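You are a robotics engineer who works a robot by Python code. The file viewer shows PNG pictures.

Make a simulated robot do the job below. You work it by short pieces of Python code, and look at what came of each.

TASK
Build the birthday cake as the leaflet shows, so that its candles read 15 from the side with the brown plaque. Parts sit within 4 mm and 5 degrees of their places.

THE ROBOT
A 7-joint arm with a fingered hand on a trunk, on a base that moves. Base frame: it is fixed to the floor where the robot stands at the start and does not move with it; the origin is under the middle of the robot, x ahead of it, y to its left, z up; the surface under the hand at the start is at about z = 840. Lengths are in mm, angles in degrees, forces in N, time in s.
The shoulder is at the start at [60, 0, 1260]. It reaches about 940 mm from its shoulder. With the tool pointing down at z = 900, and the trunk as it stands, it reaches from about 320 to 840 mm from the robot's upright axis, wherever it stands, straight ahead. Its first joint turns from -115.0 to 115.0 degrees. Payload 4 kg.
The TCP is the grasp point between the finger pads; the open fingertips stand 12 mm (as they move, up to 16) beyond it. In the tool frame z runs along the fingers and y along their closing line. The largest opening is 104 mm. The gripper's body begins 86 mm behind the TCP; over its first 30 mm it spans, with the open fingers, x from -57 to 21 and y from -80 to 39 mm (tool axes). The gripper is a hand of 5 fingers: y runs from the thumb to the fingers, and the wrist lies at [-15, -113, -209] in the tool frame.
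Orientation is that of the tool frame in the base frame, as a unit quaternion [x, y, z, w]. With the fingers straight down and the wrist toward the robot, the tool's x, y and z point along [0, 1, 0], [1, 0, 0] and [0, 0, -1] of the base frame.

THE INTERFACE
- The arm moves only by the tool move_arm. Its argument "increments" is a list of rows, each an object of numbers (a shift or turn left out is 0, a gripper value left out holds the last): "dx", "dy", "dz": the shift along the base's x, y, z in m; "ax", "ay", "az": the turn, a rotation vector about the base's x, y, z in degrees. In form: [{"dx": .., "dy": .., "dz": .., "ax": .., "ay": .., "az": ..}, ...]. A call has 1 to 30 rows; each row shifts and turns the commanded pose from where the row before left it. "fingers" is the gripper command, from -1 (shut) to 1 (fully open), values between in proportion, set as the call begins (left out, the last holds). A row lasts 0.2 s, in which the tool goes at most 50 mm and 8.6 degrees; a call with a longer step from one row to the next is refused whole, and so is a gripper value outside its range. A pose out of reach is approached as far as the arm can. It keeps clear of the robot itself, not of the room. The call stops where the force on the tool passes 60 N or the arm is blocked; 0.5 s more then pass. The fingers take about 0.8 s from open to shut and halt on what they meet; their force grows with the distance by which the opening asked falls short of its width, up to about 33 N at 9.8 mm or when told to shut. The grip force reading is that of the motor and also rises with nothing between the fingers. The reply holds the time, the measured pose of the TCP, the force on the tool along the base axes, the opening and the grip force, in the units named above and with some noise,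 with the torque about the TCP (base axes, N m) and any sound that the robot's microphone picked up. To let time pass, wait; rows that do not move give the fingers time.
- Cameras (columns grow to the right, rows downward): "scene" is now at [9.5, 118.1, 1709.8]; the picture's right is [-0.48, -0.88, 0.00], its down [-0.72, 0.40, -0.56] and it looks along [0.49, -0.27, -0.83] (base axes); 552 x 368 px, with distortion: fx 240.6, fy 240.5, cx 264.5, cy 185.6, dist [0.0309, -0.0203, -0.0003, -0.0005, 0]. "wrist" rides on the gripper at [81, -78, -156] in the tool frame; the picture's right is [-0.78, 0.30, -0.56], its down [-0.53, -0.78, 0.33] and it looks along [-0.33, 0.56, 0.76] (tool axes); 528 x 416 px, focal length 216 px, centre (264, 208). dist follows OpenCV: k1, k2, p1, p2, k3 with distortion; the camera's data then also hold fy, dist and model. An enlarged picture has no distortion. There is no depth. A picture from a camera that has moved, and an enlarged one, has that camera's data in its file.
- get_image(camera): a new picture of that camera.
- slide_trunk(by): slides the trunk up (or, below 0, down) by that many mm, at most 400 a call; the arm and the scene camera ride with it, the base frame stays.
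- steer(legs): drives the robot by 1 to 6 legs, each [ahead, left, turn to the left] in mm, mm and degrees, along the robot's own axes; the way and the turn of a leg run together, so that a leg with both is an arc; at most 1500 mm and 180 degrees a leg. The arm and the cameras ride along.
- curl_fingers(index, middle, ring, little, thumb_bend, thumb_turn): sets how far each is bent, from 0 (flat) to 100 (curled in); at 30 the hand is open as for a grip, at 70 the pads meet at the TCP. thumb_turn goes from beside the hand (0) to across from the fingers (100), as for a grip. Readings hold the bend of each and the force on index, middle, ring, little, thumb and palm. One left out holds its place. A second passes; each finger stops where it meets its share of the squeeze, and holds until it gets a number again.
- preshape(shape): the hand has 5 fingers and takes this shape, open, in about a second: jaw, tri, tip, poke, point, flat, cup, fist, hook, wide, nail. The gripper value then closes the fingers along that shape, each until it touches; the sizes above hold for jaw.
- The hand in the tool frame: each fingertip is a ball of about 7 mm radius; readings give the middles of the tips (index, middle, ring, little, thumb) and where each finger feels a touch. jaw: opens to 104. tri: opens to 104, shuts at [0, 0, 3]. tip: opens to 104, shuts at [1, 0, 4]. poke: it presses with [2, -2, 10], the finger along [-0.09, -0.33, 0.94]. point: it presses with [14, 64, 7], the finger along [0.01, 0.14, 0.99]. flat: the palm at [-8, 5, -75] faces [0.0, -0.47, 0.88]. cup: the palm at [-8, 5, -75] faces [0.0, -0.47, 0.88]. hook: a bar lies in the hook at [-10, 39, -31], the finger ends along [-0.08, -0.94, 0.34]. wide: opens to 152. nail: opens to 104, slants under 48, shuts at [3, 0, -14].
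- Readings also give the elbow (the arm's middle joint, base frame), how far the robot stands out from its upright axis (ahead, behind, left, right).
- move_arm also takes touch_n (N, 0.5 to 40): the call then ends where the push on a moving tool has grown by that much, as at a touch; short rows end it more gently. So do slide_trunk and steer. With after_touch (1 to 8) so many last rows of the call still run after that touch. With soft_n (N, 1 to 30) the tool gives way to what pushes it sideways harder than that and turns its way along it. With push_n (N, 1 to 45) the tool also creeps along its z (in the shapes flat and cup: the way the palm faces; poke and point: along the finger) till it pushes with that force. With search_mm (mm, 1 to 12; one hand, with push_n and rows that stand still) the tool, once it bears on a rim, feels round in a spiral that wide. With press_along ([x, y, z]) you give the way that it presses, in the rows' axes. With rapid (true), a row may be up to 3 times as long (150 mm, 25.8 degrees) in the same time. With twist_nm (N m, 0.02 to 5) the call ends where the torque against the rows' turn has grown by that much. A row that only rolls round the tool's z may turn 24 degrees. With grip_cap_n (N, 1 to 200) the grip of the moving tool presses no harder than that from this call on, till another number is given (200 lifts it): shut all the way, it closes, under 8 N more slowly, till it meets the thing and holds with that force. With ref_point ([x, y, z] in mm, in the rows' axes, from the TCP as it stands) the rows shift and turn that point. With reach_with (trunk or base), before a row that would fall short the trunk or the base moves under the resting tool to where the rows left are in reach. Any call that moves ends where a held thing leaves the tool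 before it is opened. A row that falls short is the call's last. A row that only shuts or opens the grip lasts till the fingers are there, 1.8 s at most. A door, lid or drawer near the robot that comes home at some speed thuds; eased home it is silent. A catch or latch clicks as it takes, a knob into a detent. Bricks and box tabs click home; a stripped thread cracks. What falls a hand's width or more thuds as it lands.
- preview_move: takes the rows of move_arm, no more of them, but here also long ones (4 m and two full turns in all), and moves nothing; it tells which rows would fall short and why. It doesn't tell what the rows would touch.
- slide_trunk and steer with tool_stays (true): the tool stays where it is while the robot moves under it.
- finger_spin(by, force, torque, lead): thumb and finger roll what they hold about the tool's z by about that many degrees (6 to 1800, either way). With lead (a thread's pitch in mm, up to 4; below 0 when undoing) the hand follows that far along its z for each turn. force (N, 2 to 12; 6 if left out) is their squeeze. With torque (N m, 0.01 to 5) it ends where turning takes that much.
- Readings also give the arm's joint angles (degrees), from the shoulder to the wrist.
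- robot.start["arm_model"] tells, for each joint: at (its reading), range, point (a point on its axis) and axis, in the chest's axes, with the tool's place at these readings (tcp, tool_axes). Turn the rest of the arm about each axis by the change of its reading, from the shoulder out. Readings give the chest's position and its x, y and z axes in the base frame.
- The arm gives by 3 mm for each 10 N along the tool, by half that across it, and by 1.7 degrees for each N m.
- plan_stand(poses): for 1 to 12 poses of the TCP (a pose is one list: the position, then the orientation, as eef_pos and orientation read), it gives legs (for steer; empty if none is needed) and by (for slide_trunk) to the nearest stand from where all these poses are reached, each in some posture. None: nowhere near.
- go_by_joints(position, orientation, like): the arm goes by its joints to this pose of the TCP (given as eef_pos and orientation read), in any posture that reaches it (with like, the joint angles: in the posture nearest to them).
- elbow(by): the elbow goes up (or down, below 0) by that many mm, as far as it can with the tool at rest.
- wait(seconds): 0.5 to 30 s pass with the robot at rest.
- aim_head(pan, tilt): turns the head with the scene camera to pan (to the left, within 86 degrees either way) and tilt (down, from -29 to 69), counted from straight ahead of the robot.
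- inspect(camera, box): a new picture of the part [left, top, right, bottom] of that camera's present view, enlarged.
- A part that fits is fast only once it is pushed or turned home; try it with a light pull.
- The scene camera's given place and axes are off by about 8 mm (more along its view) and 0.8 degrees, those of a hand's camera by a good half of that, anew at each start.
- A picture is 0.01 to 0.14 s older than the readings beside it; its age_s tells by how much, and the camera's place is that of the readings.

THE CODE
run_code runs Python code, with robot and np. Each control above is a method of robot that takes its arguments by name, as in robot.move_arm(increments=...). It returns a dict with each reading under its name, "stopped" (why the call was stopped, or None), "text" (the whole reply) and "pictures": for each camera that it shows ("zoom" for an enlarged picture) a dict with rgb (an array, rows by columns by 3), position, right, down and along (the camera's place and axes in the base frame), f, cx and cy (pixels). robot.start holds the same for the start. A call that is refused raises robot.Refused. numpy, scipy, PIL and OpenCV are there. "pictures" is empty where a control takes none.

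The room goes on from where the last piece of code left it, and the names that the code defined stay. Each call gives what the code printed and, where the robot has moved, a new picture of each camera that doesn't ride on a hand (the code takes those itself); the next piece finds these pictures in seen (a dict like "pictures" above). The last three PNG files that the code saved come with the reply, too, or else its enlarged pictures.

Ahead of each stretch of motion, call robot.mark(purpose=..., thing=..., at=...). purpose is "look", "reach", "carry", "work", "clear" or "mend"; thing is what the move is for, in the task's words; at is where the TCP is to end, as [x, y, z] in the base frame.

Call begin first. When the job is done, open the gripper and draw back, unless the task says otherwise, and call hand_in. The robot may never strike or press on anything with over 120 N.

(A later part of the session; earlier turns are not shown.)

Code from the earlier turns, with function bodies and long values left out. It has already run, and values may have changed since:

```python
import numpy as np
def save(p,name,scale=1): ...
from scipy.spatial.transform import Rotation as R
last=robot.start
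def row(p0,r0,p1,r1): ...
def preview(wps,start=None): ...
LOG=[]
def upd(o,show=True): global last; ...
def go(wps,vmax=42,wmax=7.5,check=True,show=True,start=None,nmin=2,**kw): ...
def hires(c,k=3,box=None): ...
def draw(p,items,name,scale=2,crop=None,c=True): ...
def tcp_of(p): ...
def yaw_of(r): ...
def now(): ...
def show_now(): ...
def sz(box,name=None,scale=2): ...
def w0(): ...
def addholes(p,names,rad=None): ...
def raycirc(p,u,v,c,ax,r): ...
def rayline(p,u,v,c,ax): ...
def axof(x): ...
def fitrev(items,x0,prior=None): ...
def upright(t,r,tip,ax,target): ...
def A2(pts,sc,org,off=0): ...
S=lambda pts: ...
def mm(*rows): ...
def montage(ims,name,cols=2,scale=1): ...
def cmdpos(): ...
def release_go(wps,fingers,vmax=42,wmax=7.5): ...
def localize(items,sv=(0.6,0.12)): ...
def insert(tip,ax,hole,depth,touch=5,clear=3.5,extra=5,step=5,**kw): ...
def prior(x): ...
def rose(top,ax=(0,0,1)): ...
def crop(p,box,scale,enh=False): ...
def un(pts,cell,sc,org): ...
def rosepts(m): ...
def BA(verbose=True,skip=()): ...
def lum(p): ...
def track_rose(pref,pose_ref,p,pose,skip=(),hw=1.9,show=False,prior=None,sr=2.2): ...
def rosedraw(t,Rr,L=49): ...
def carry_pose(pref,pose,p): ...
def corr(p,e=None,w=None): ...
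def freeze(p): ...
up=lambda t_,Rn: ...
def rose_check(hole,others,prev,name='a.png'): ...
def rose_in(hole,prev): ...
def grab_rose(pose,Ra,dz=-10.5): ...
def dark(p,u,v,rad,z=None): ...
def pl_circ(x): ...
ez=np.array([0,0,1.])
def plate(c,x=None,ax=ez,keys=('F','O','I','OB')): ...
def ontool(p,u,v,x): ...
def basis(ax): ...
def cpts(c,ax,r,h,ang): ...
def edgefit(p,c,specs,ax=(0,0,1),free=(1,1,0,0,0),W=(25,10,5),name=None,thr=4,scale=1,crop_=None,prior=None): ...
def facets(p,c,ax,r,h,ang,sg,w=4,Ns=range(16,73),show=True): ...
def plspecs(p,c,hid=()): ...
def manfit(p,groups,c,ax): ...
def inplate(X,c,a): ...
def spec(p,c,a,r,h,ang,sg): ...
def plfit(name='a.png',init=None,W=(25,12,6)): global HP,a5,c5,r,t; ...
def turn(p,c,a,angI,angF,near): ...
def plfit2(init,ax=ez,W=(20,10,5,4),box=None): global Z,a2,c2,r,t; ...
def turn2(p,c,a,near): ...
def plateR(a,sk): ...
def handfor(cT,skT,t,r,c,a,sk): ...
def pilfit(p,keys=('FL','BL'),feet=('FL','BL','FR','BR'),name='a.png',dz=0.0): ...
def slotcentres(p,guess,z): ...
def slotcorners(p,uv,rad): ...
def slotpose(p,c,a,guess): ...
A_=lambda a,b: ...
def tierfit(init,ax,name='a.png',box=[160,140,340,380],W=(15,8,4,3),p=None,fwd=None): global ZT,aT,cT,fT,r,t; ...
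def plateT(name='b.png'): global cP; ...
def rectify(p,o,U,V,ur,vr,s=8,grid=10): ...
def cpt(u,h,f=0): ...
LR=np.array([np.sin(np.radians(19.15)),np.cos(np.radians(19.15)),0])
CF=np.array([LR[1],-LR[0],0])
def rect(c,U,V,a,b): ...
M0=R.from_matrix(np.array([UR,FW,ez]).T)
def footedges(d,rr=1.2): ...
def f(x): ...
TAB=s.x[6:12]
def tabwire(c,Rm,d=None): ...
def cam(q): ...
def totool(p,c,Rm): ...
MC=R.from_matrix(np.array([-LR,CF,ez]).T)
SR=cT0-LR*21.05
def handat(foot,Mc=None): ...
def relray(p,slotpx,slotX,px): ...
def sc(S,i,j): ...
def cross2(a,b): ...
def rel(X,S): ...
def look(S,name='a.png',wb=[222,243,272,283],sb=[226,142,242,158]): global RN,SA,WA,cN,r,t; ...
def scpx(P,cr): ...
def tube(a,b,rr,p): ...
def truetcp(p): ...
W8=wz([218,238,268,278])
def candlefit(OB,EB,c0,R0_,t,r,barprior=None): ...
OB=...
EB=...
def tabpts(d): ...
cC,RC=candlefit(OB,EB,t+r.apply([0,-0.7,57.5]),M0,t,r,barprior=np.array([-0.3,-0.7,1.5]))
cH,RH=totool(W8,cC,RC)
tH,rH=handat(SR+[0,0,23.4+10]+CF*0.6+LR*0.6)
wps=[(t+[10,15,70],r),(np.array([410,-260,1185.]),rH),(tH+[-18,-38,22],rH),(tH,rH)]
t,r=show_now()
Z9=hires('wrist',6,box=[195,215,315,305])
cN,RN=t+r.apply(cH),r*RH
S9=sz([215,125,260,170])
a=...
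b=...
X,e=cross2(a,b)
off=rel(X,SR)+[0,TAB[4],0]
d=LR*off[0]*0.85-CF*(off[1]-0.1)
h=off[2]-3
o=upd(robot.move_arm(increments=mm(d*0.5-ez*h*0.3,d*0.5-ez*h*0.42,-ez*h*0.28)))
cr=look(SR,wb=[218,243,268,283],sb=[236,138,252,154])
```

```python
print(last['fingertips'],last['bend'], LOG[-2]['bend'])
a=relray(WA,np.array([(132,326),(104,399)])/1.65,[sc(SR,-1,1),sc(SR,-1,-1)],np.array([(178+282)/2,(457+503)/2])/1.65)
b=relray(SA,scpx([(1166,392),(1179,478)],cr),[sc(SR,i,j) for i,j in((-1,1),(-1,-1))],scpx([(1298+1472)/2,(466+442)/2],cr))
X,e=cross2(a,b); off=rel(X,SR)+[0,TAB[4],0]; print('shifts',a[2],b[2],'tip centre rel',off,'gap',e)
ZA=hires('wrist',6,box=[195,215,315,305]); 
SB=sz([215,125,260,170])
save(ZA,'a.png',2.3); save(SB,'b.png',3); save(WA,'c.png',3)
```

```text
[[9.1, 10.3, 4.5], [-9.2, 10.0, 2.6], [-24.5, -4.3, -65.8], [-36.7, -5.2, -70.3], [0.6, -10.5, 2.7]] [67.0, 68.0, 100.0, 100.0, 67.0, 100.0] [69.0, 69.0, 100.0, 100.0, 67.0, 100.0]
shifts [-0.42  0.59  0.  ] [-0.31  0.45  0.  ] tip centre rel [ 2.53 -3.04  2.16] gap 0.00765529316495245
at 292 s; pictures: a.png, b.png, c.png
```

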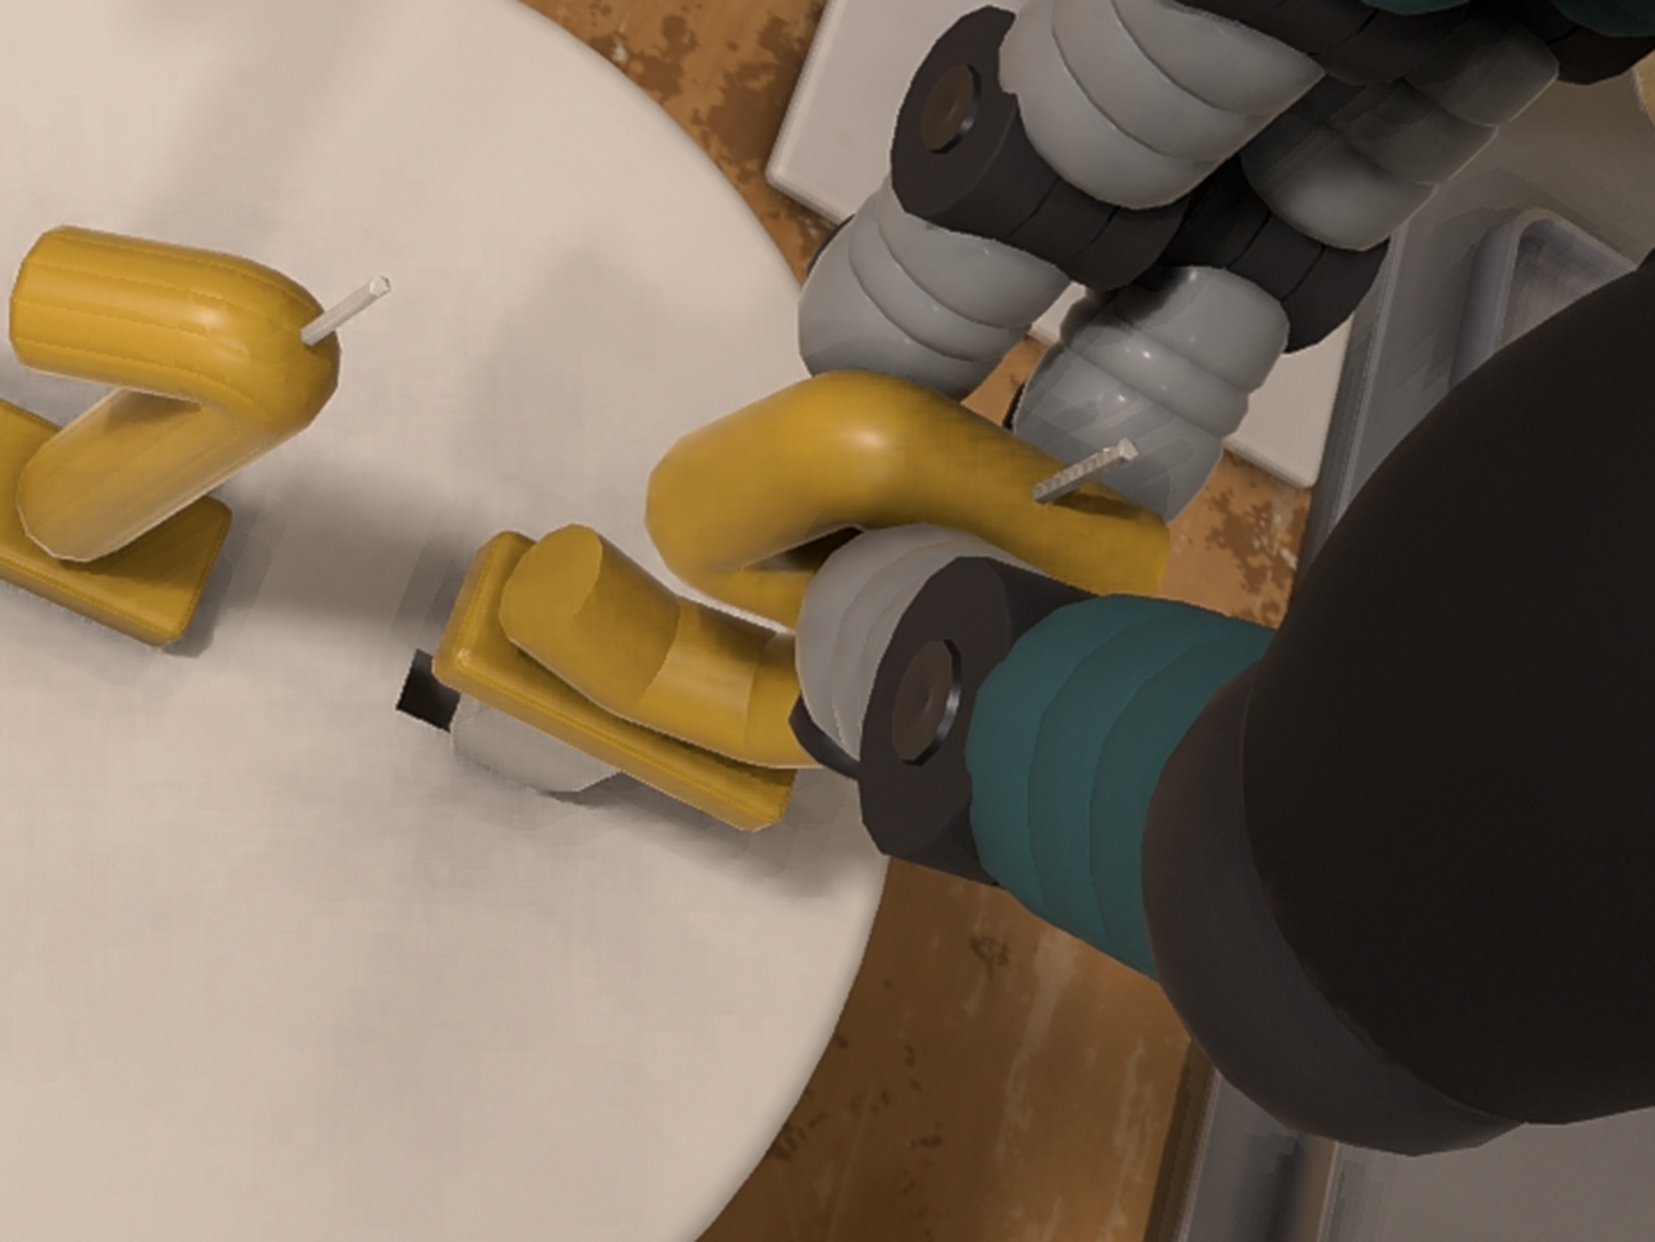

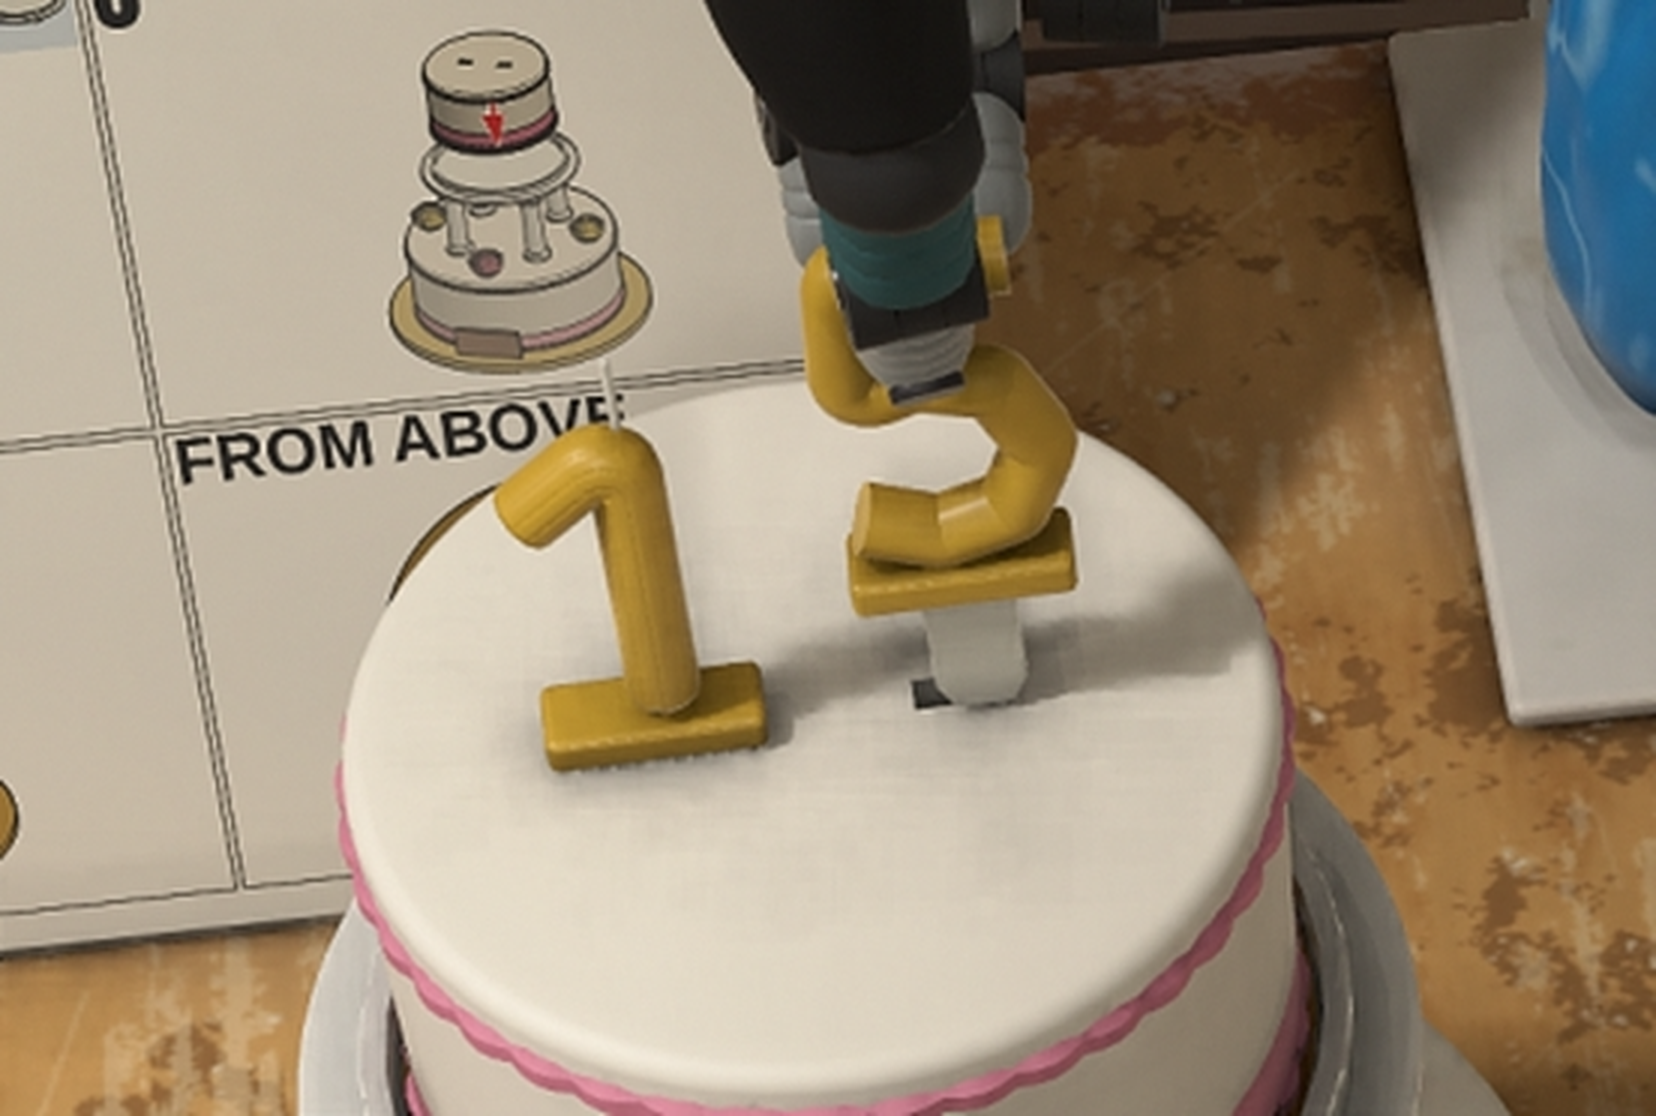

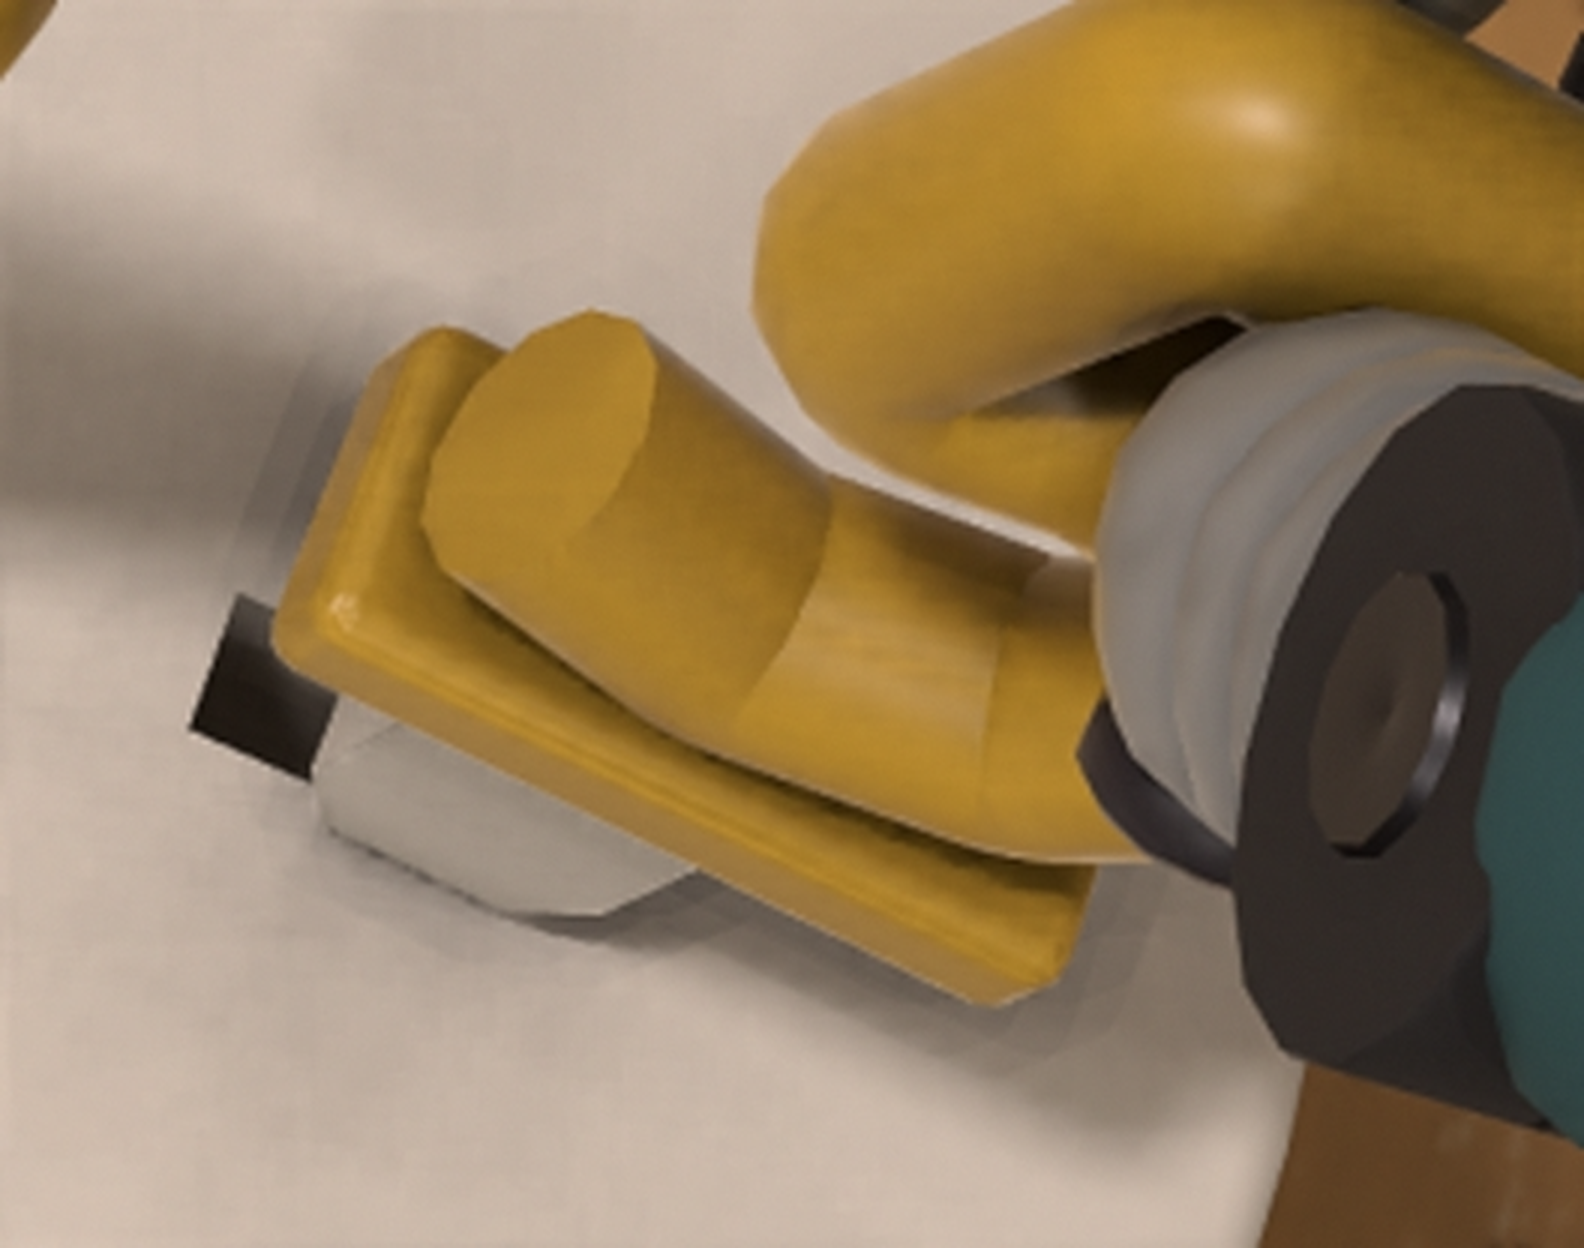

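```python
OB=[(WA,k,u/3,v/3) for k,u,v in(('NLs',313,775),('NLt',326,830),('NRt',512,914),('NRs',600,914))]+[(ZA,'wick',1127/2.3,449/2.3)]+\
   [(SA,k,*scpx([u,v],cr)) for k,u,v in(('NLs',1245,412),('NLt',1298,466),('NRt',1472,442),('NRs',1507,385))]
EB=[(WA,k,u/3,v/3) for k,u,v in(('LB',278,610),('LB',365,385),('NB',330,693),('NB',960,998),('FT',470,333),('FT',500,349),('RT',1072,950),('RT',1092,875))]+\
   [(SA,k,*scpx([u,v],cr)) for k,u,v in(('NB',1030,200),('NB',1630,127))]
t,r=tcp_of(WA); cHold,RHold=cH.copy(),RH
cC,RC=candlefit(OB,EB,t+r.apply(cH),r*RH,t,r,barprior=np.array([-0.3,0,1.2]))
cH,RH=totool(WA,cC,RC); print('foot in tool',cH,'was',cHold,'bar',cH+RH.apply([0,0,54]),'was',cHold+RHold.apply([0,0,54]))
print('lean about (u,f,z)',(MC.inv()*RC).as_rotvec(degrees=True),'tip rel',rel(cC+RC.apply([0,0,-TAB[5]])+a[2],SR))
montage([draw(WA,tabwire(cC,RC),None,scale=1.65),draw(SA,tabwire(cC,RC),None,scale=3,crop=[110,120,400,345])],'a.png')
```

```text
[-2.48 -1.49 -0.18 -1.89  3.16 -2.46 -0.17 -0.2   0.02] max res 2.7 sd [0.14 0.31 0.68 0.23 0.15 0.27 0.7  0.32 0.77]
foot in tool [-3.99 -3.54 56.56] was [-1.67 -1.8  56.49] bar [ 0.56 -0.79  2.82] was [ 0.15 -1.19  2.52]
lean about (u,f,z) [-2.21 -2.56 -2.49] tip rel [ 2.82 -2.63  1.08]
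at 292 s; pictures: a.png
```

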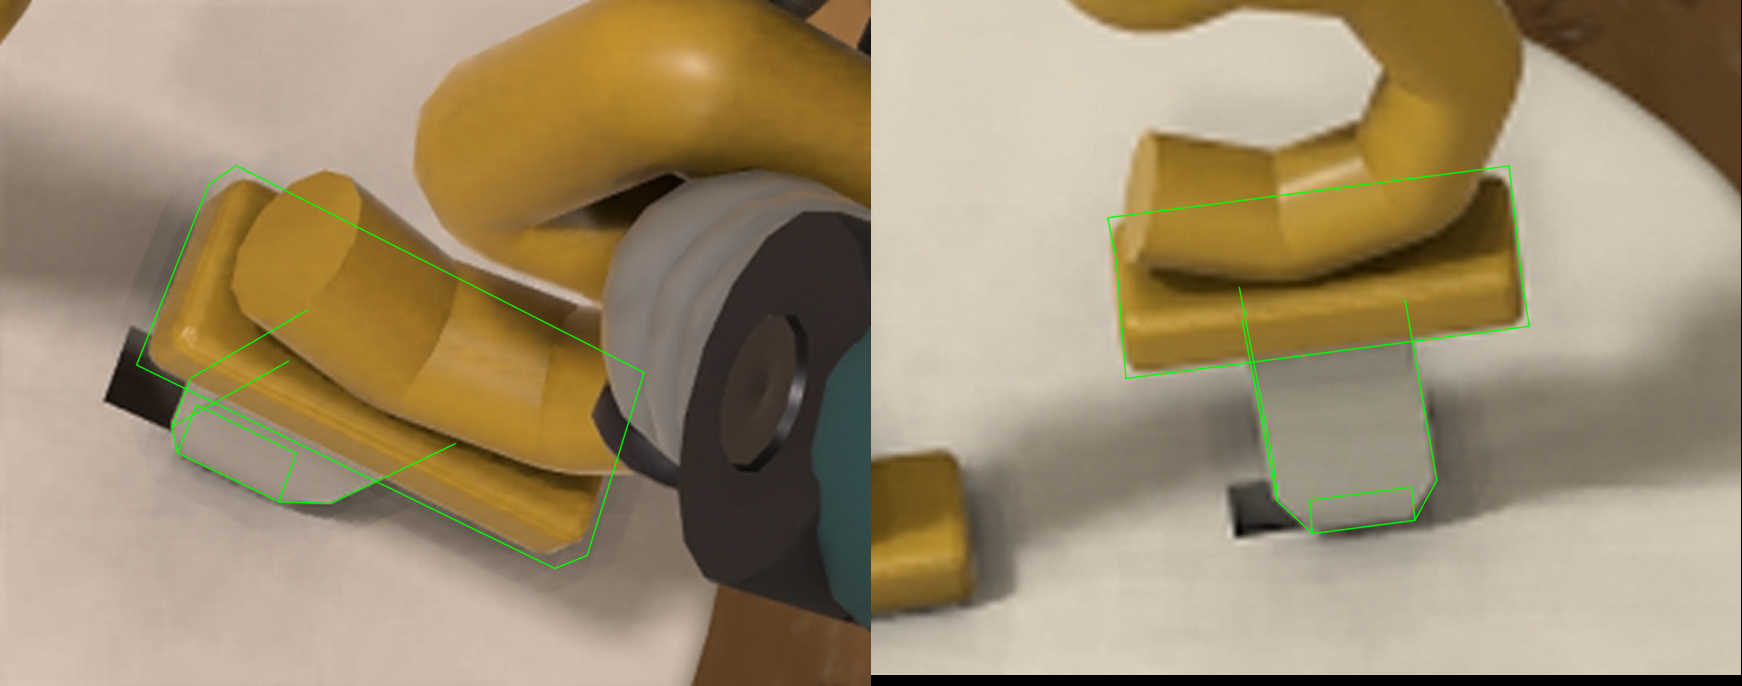

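```python
t,r=now(); tip=cC+RC.apply([0,0,-TAB[5]])
dR=MC*RC.inv(); dtip=LR*2.6+CF*2.9+ez*0.8
tn=tip+dtip+dR.apply(t-tip); print('tcp shift',MC.inv().apply(tn-t),'turn',dR.as_rotvec(degrees=True))
rv=dR.as_rotvec(); rows=[]; p0,r0=t,r
for s_,zz in((0.3,1),(0.7,1),(1,1)):
    p1=t+(tn-t)*[s_,s_,zz]; r1=R.from_rotvec(rv*s_)*r; rows.append(row(p0,r0,p1,r1)); p0,r0=p1,r1
robot.mark(purpose='carry',thing='candle 5',at=[525,-81,1148])
o=upd(robot.move_arm(increments=rows)); print(o['fingertips'],o['bend'])
cr=look(SR,wb=[218,243,268,283],sb=[236,138,252,154])
```

```text
tcp shift [ 0.88 -0.24  0.93] turn [ 1.69 -2.93  2.49]
t 293.3 stop None pos [524.9, -80.1, 1172.3] yaw -19.9 z-axis [ 0.08  0.06 -0.99] F [0.9, -0.6, 0.1] T [0.03, 0.01, 0.0] w 5.7 gf 8.3 ff [3.7, 3.0, 0.1, 0.1, 6.8, 0.0] q [ 24.  13.  14. 118. -27.  10.  35.]
    touch [[8.2, 4.9, 3.6], [-9.5, 5.1, 1.8], None, None, [0.0, -5.8, 2.7]]
[[9.1, 10.3, 4.5], [-9.2, 10.0, 2.6], [-24.5, -4.3, -65.8], [-36.7, -5.2, -70.3], [0.6, -10.5, 2.7]] [67.0, 68.0, 100.0, 100.0, 67.0, 100.0]
tcp [ 525.1   -81.01 1172.39] model tip rel [1.31 1.26 0.97] scene crop [168, 203, 344, 342]
at 293 s; pictures: scene, a.png
```

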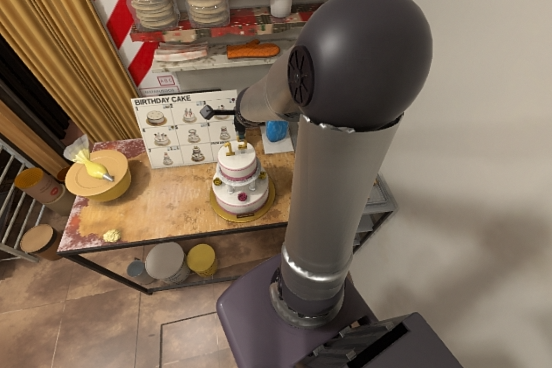

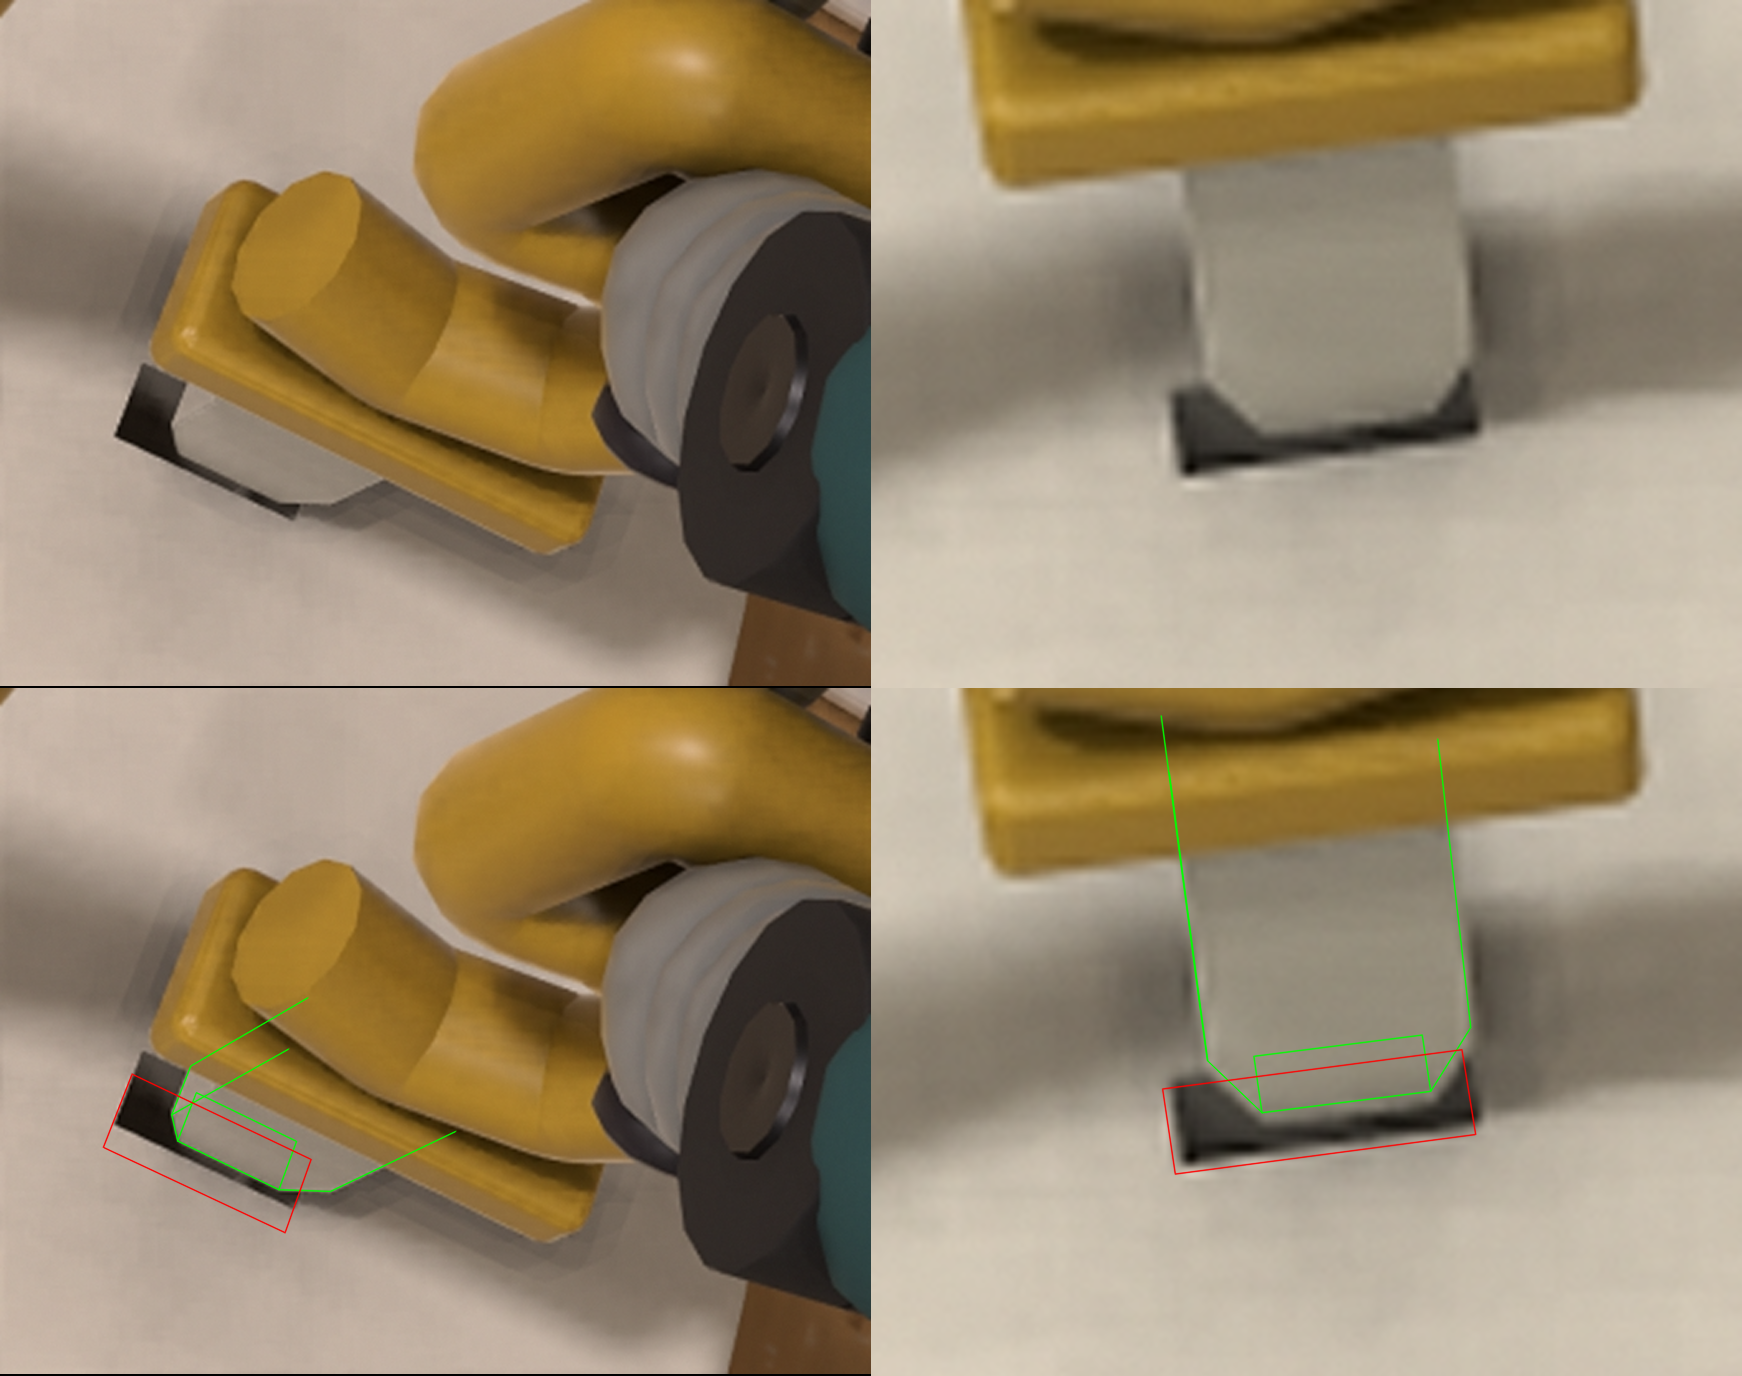

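```python
a=relray(WA,np.array([(143,363),(114,435),(295,520)])/1.65,[sc(SR,-1,1),sc(SR,-1,-1),sc(SR,1,-1)],np.array([(178+282)/2,(457+503)/2])/1.65)
b=relray(SA,scpx([(1170,392),(1481,434),(1183,477)],cr),[sc(SR,i,j) for i,j in((-1,1),(1,-1),(-1,-1))],scpx([(1261+1434)/2,(435+414)/2],cr))
X,e=cross2(a,b); off=rel(X,SR)+[0,TAB[4],0]; print('tip centre rel',off,'gap',e)
assert abs(off[0])<1.8 and abs(off[1])<1.1
d=LR*off[0]*0.7-CF*off[1]*0.8
rows=mm(d-ez*0.8,-ez*1.7,-ez*2.5,-ez*3.5,-ez*4,-ez*4,-ez*3,-ez*2,-ez*1.5,-ez*1.5,-ez*1,-ez*1,-ez*0.7)
o=upd(robot.move_arm(increments=rows,touch_n=2.2)); print(o['fingertips'])
cr=look(SR,wb=[218,243,268,283],sb=[236,138,252,154]); print('foot rel',rel(cN,SR))
SB=sz([215,125,260,170],'b.png',2.5)
```

```text
tip centre rel [ 0.91 -1.14  2.34] gap 0.10734755630021843
Traceback (most recent call last):
  File "code201", line 4, in <module>
    assert abs(off[0])<1.8 and abs(off[1])<1.1
           ^^^^^^^^^^^^^^^^^^^^^^^^^^^^^^^^^^^
AssertionError
at 293 s; pictures: none, as the robot has not moved
```

```python
d=LR*0.7+CF*1.0
rows=mm(d*0.7,d*0.3-ez*0.8,-ez*1.7,-ez*2.5,-ez*3.5,-ez*4,-ez*4,-ez*3,-ez*2,-ez*1.5,-ez*1.5,-ez*1,-ez*1,-ez*0.7)
o=upd(robot.move_arm(increments=rows,touch_n=2.2)); print(o['fingertips'])
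cr=look(SR,wb=[218,243,268,283],sb=[236,138,252,154]); print('foot rel',rel(cN,SR))
SB=sz([215,125,260,170],'b.png',2.5)
```

```text
t 294.9 stop stopped in row 5: the force on the tool changed by as much as was asked; the commanded pose now lies on the row's line, as far along as the tool got pos [527.1, -78.4, 1169.7] yaw -19.5 z-axis [ 0.08  0.06 -0.99] F [0.0, 0.3, -1.1] T [0.0, 0.01, 0.01] w 6.7 gf 7.6 ff [4.4, 2.6, 0.0, 0.0, 6.8, 0.0] q [ 24.  13.  14. 118. -27.  10.  34.]
    touch [[9.5, 4.7, 3.9], [-9.2, 4.8, 3.1], None, None, [0.9, -6.9, 2.3]]
[[9.2, 8.8, 4.7], [-9.2, 10.0, 2.6], [-24.5, -4.3, -65.8], [-36.7, -5.2, -70.3], [0.6, -10.5, 2.7]]
tcp [ 526.26  -80.33 1170.17] model tip rel [ 0.37  2.04 -1.25] scene crop [169, 204, 345, 343]
foot rel [ 0.33  2.03 22.17]
at 295 s; pictures: scene, a.png, b.png
```

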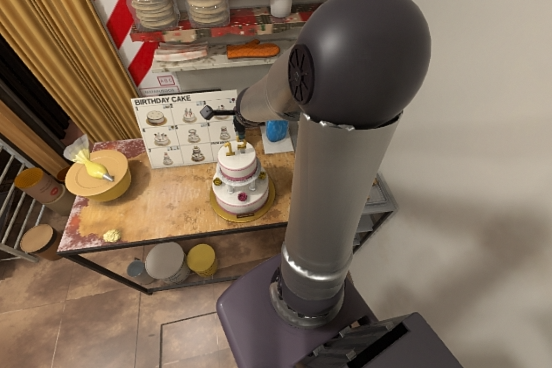

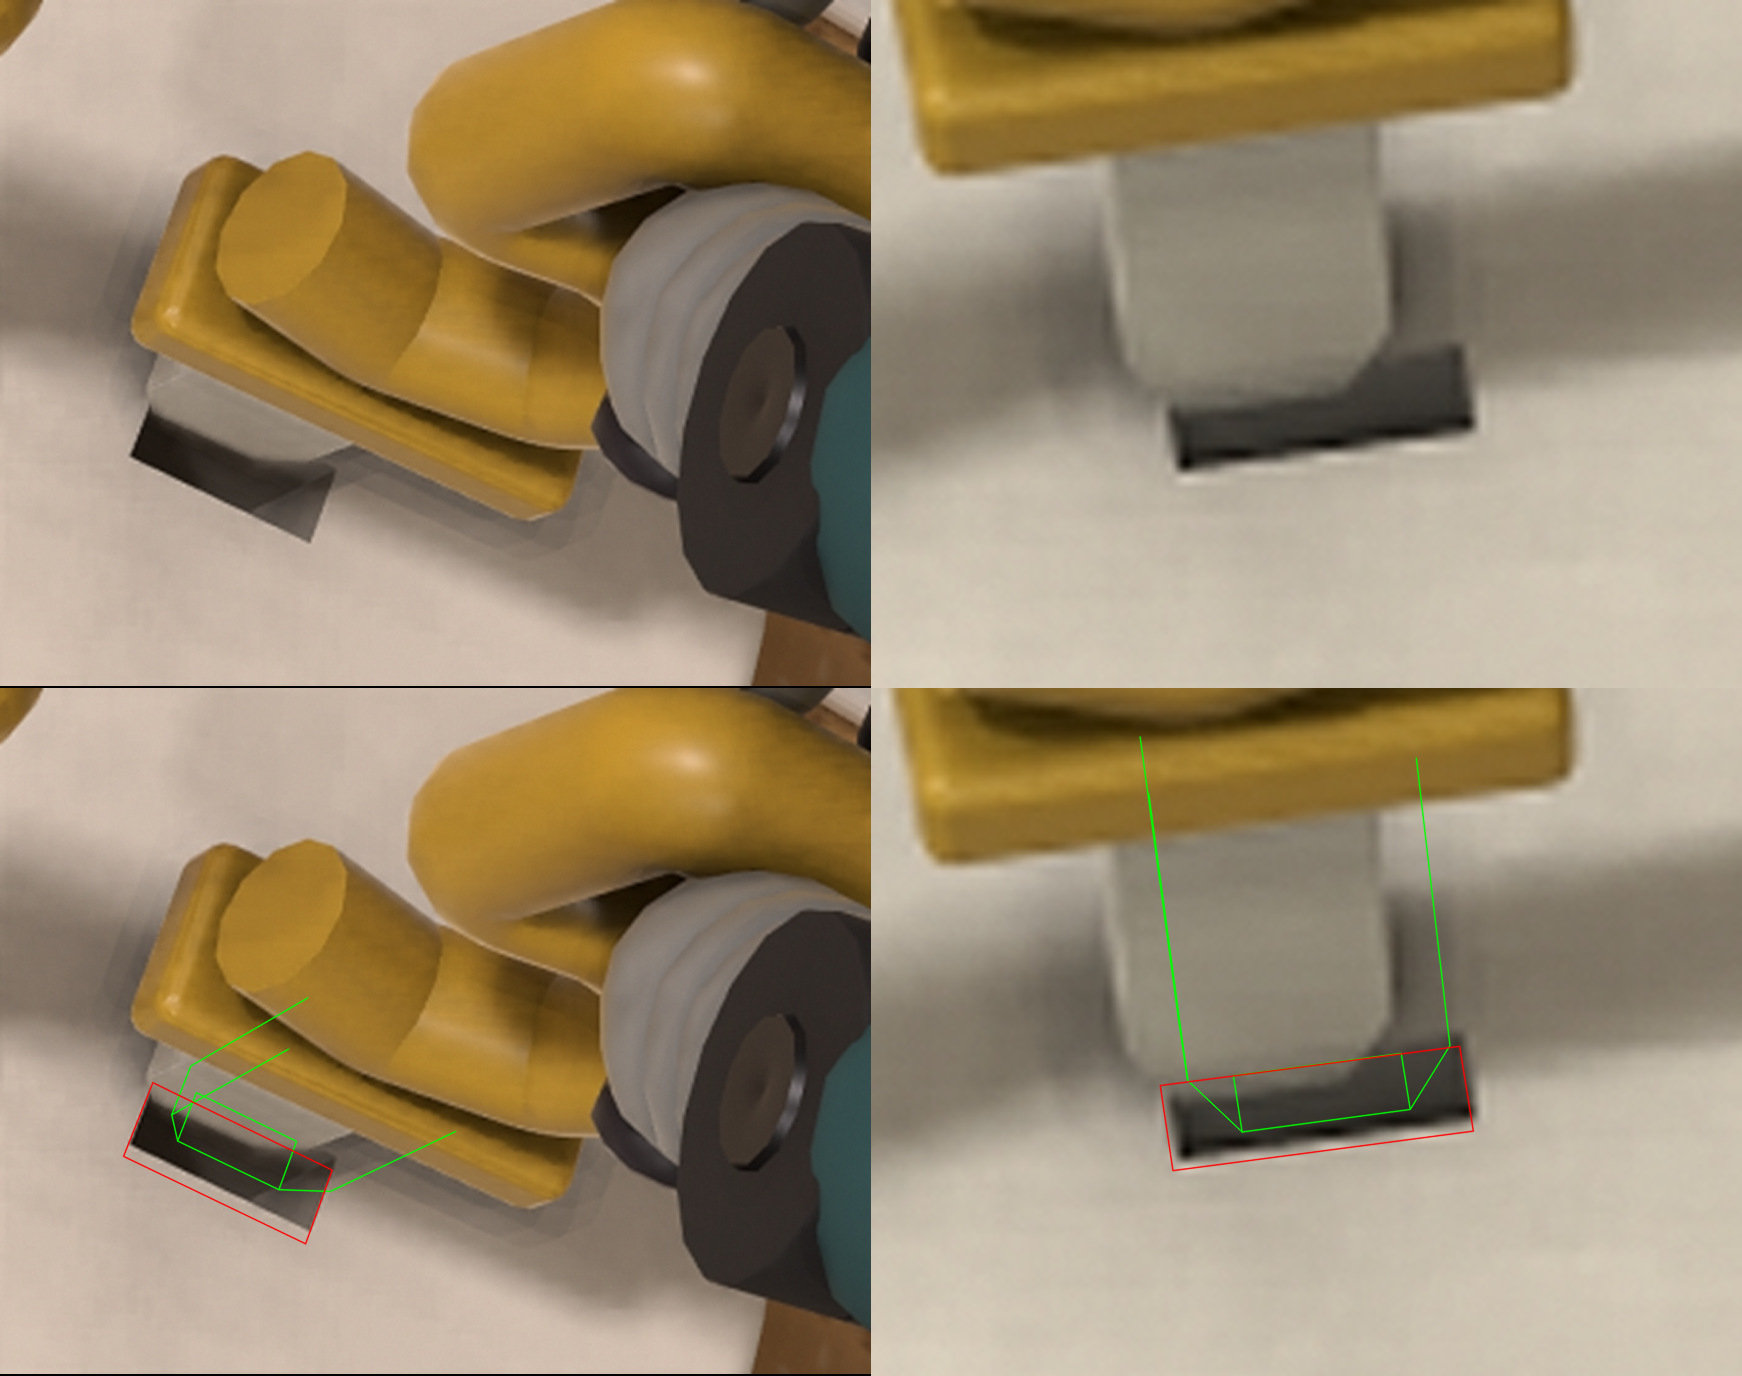

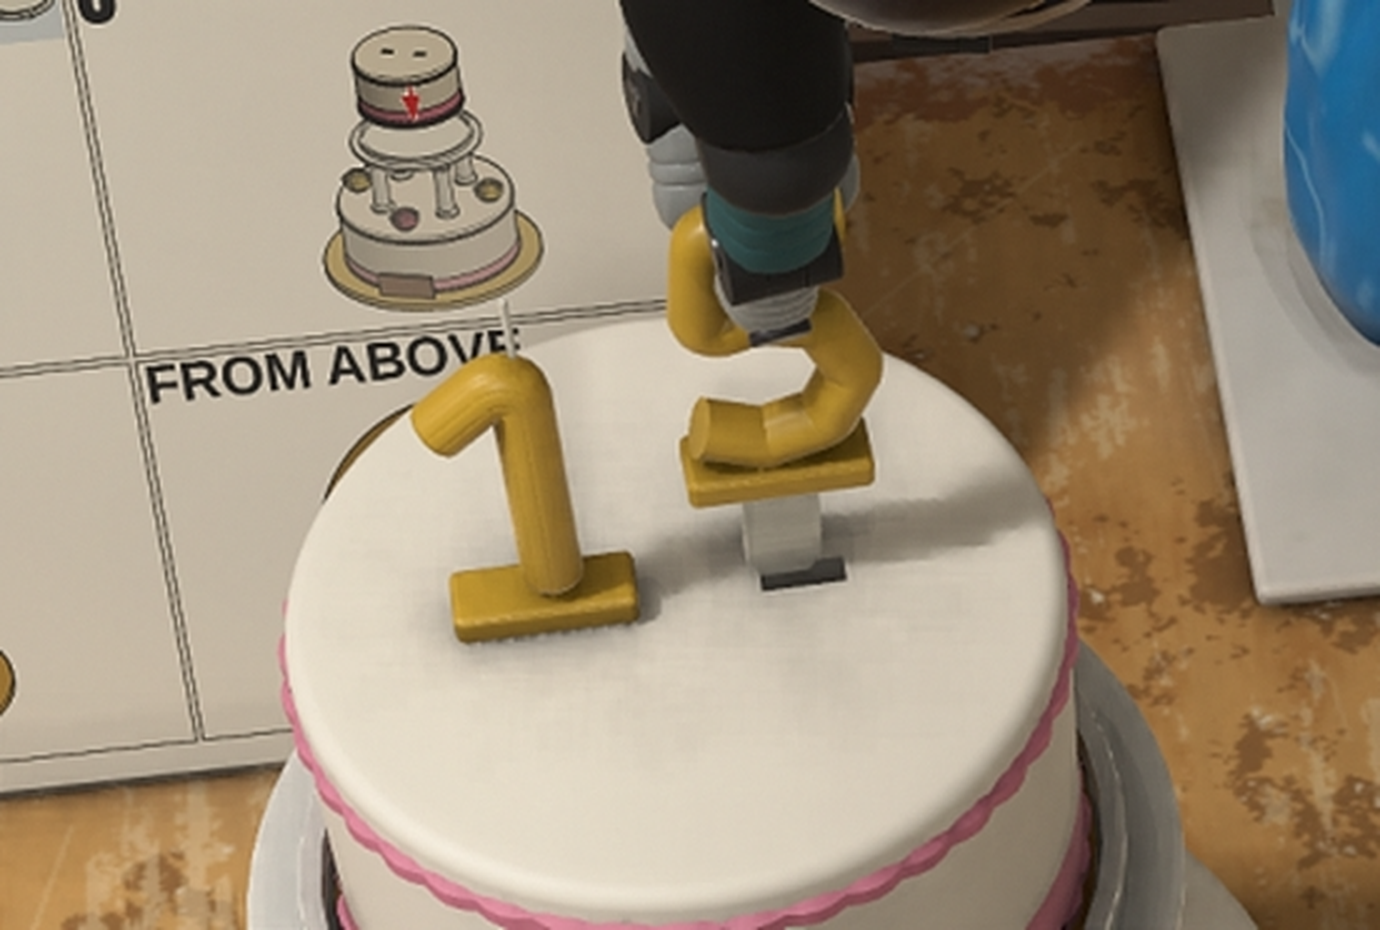

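```python
print(last['bend'])
a=relray(WA,np.array([(130,455),(311,543),(336,466)])/1.65,[sc(SR,-1,-1),sc(SR,1,-1),sc(SR,1,1)],np.array([(152+256)/2,(410+458)/2])/1.65)
b=relray(SA,scpx([(1181,471),(1476,428),(1464,345)],cr),[sc(SR,i,j) for i,j in((-1,-1),(1,-1),(1,1))],scpx([(1170+1345)/2,(408+388)/2],cr))
X,e=cross2(a,b); off=rel(X,SR)+[0,TAB[4],0]; print('tip centre rel',off,'gap',e)
ZB=hires('wrist',6,box=[195,215,315,305]); save(ZB,'a.png',2.3); save(WA,'b.png',3)
```

```text
[69.0, 69.0, 100.0, 100.0, 67.0, 100.0]
tip centre rel [-2.87  2.29  0.6 ] gap 0.029202166507215844
at 295 s; pictures: a.png, b.png
```

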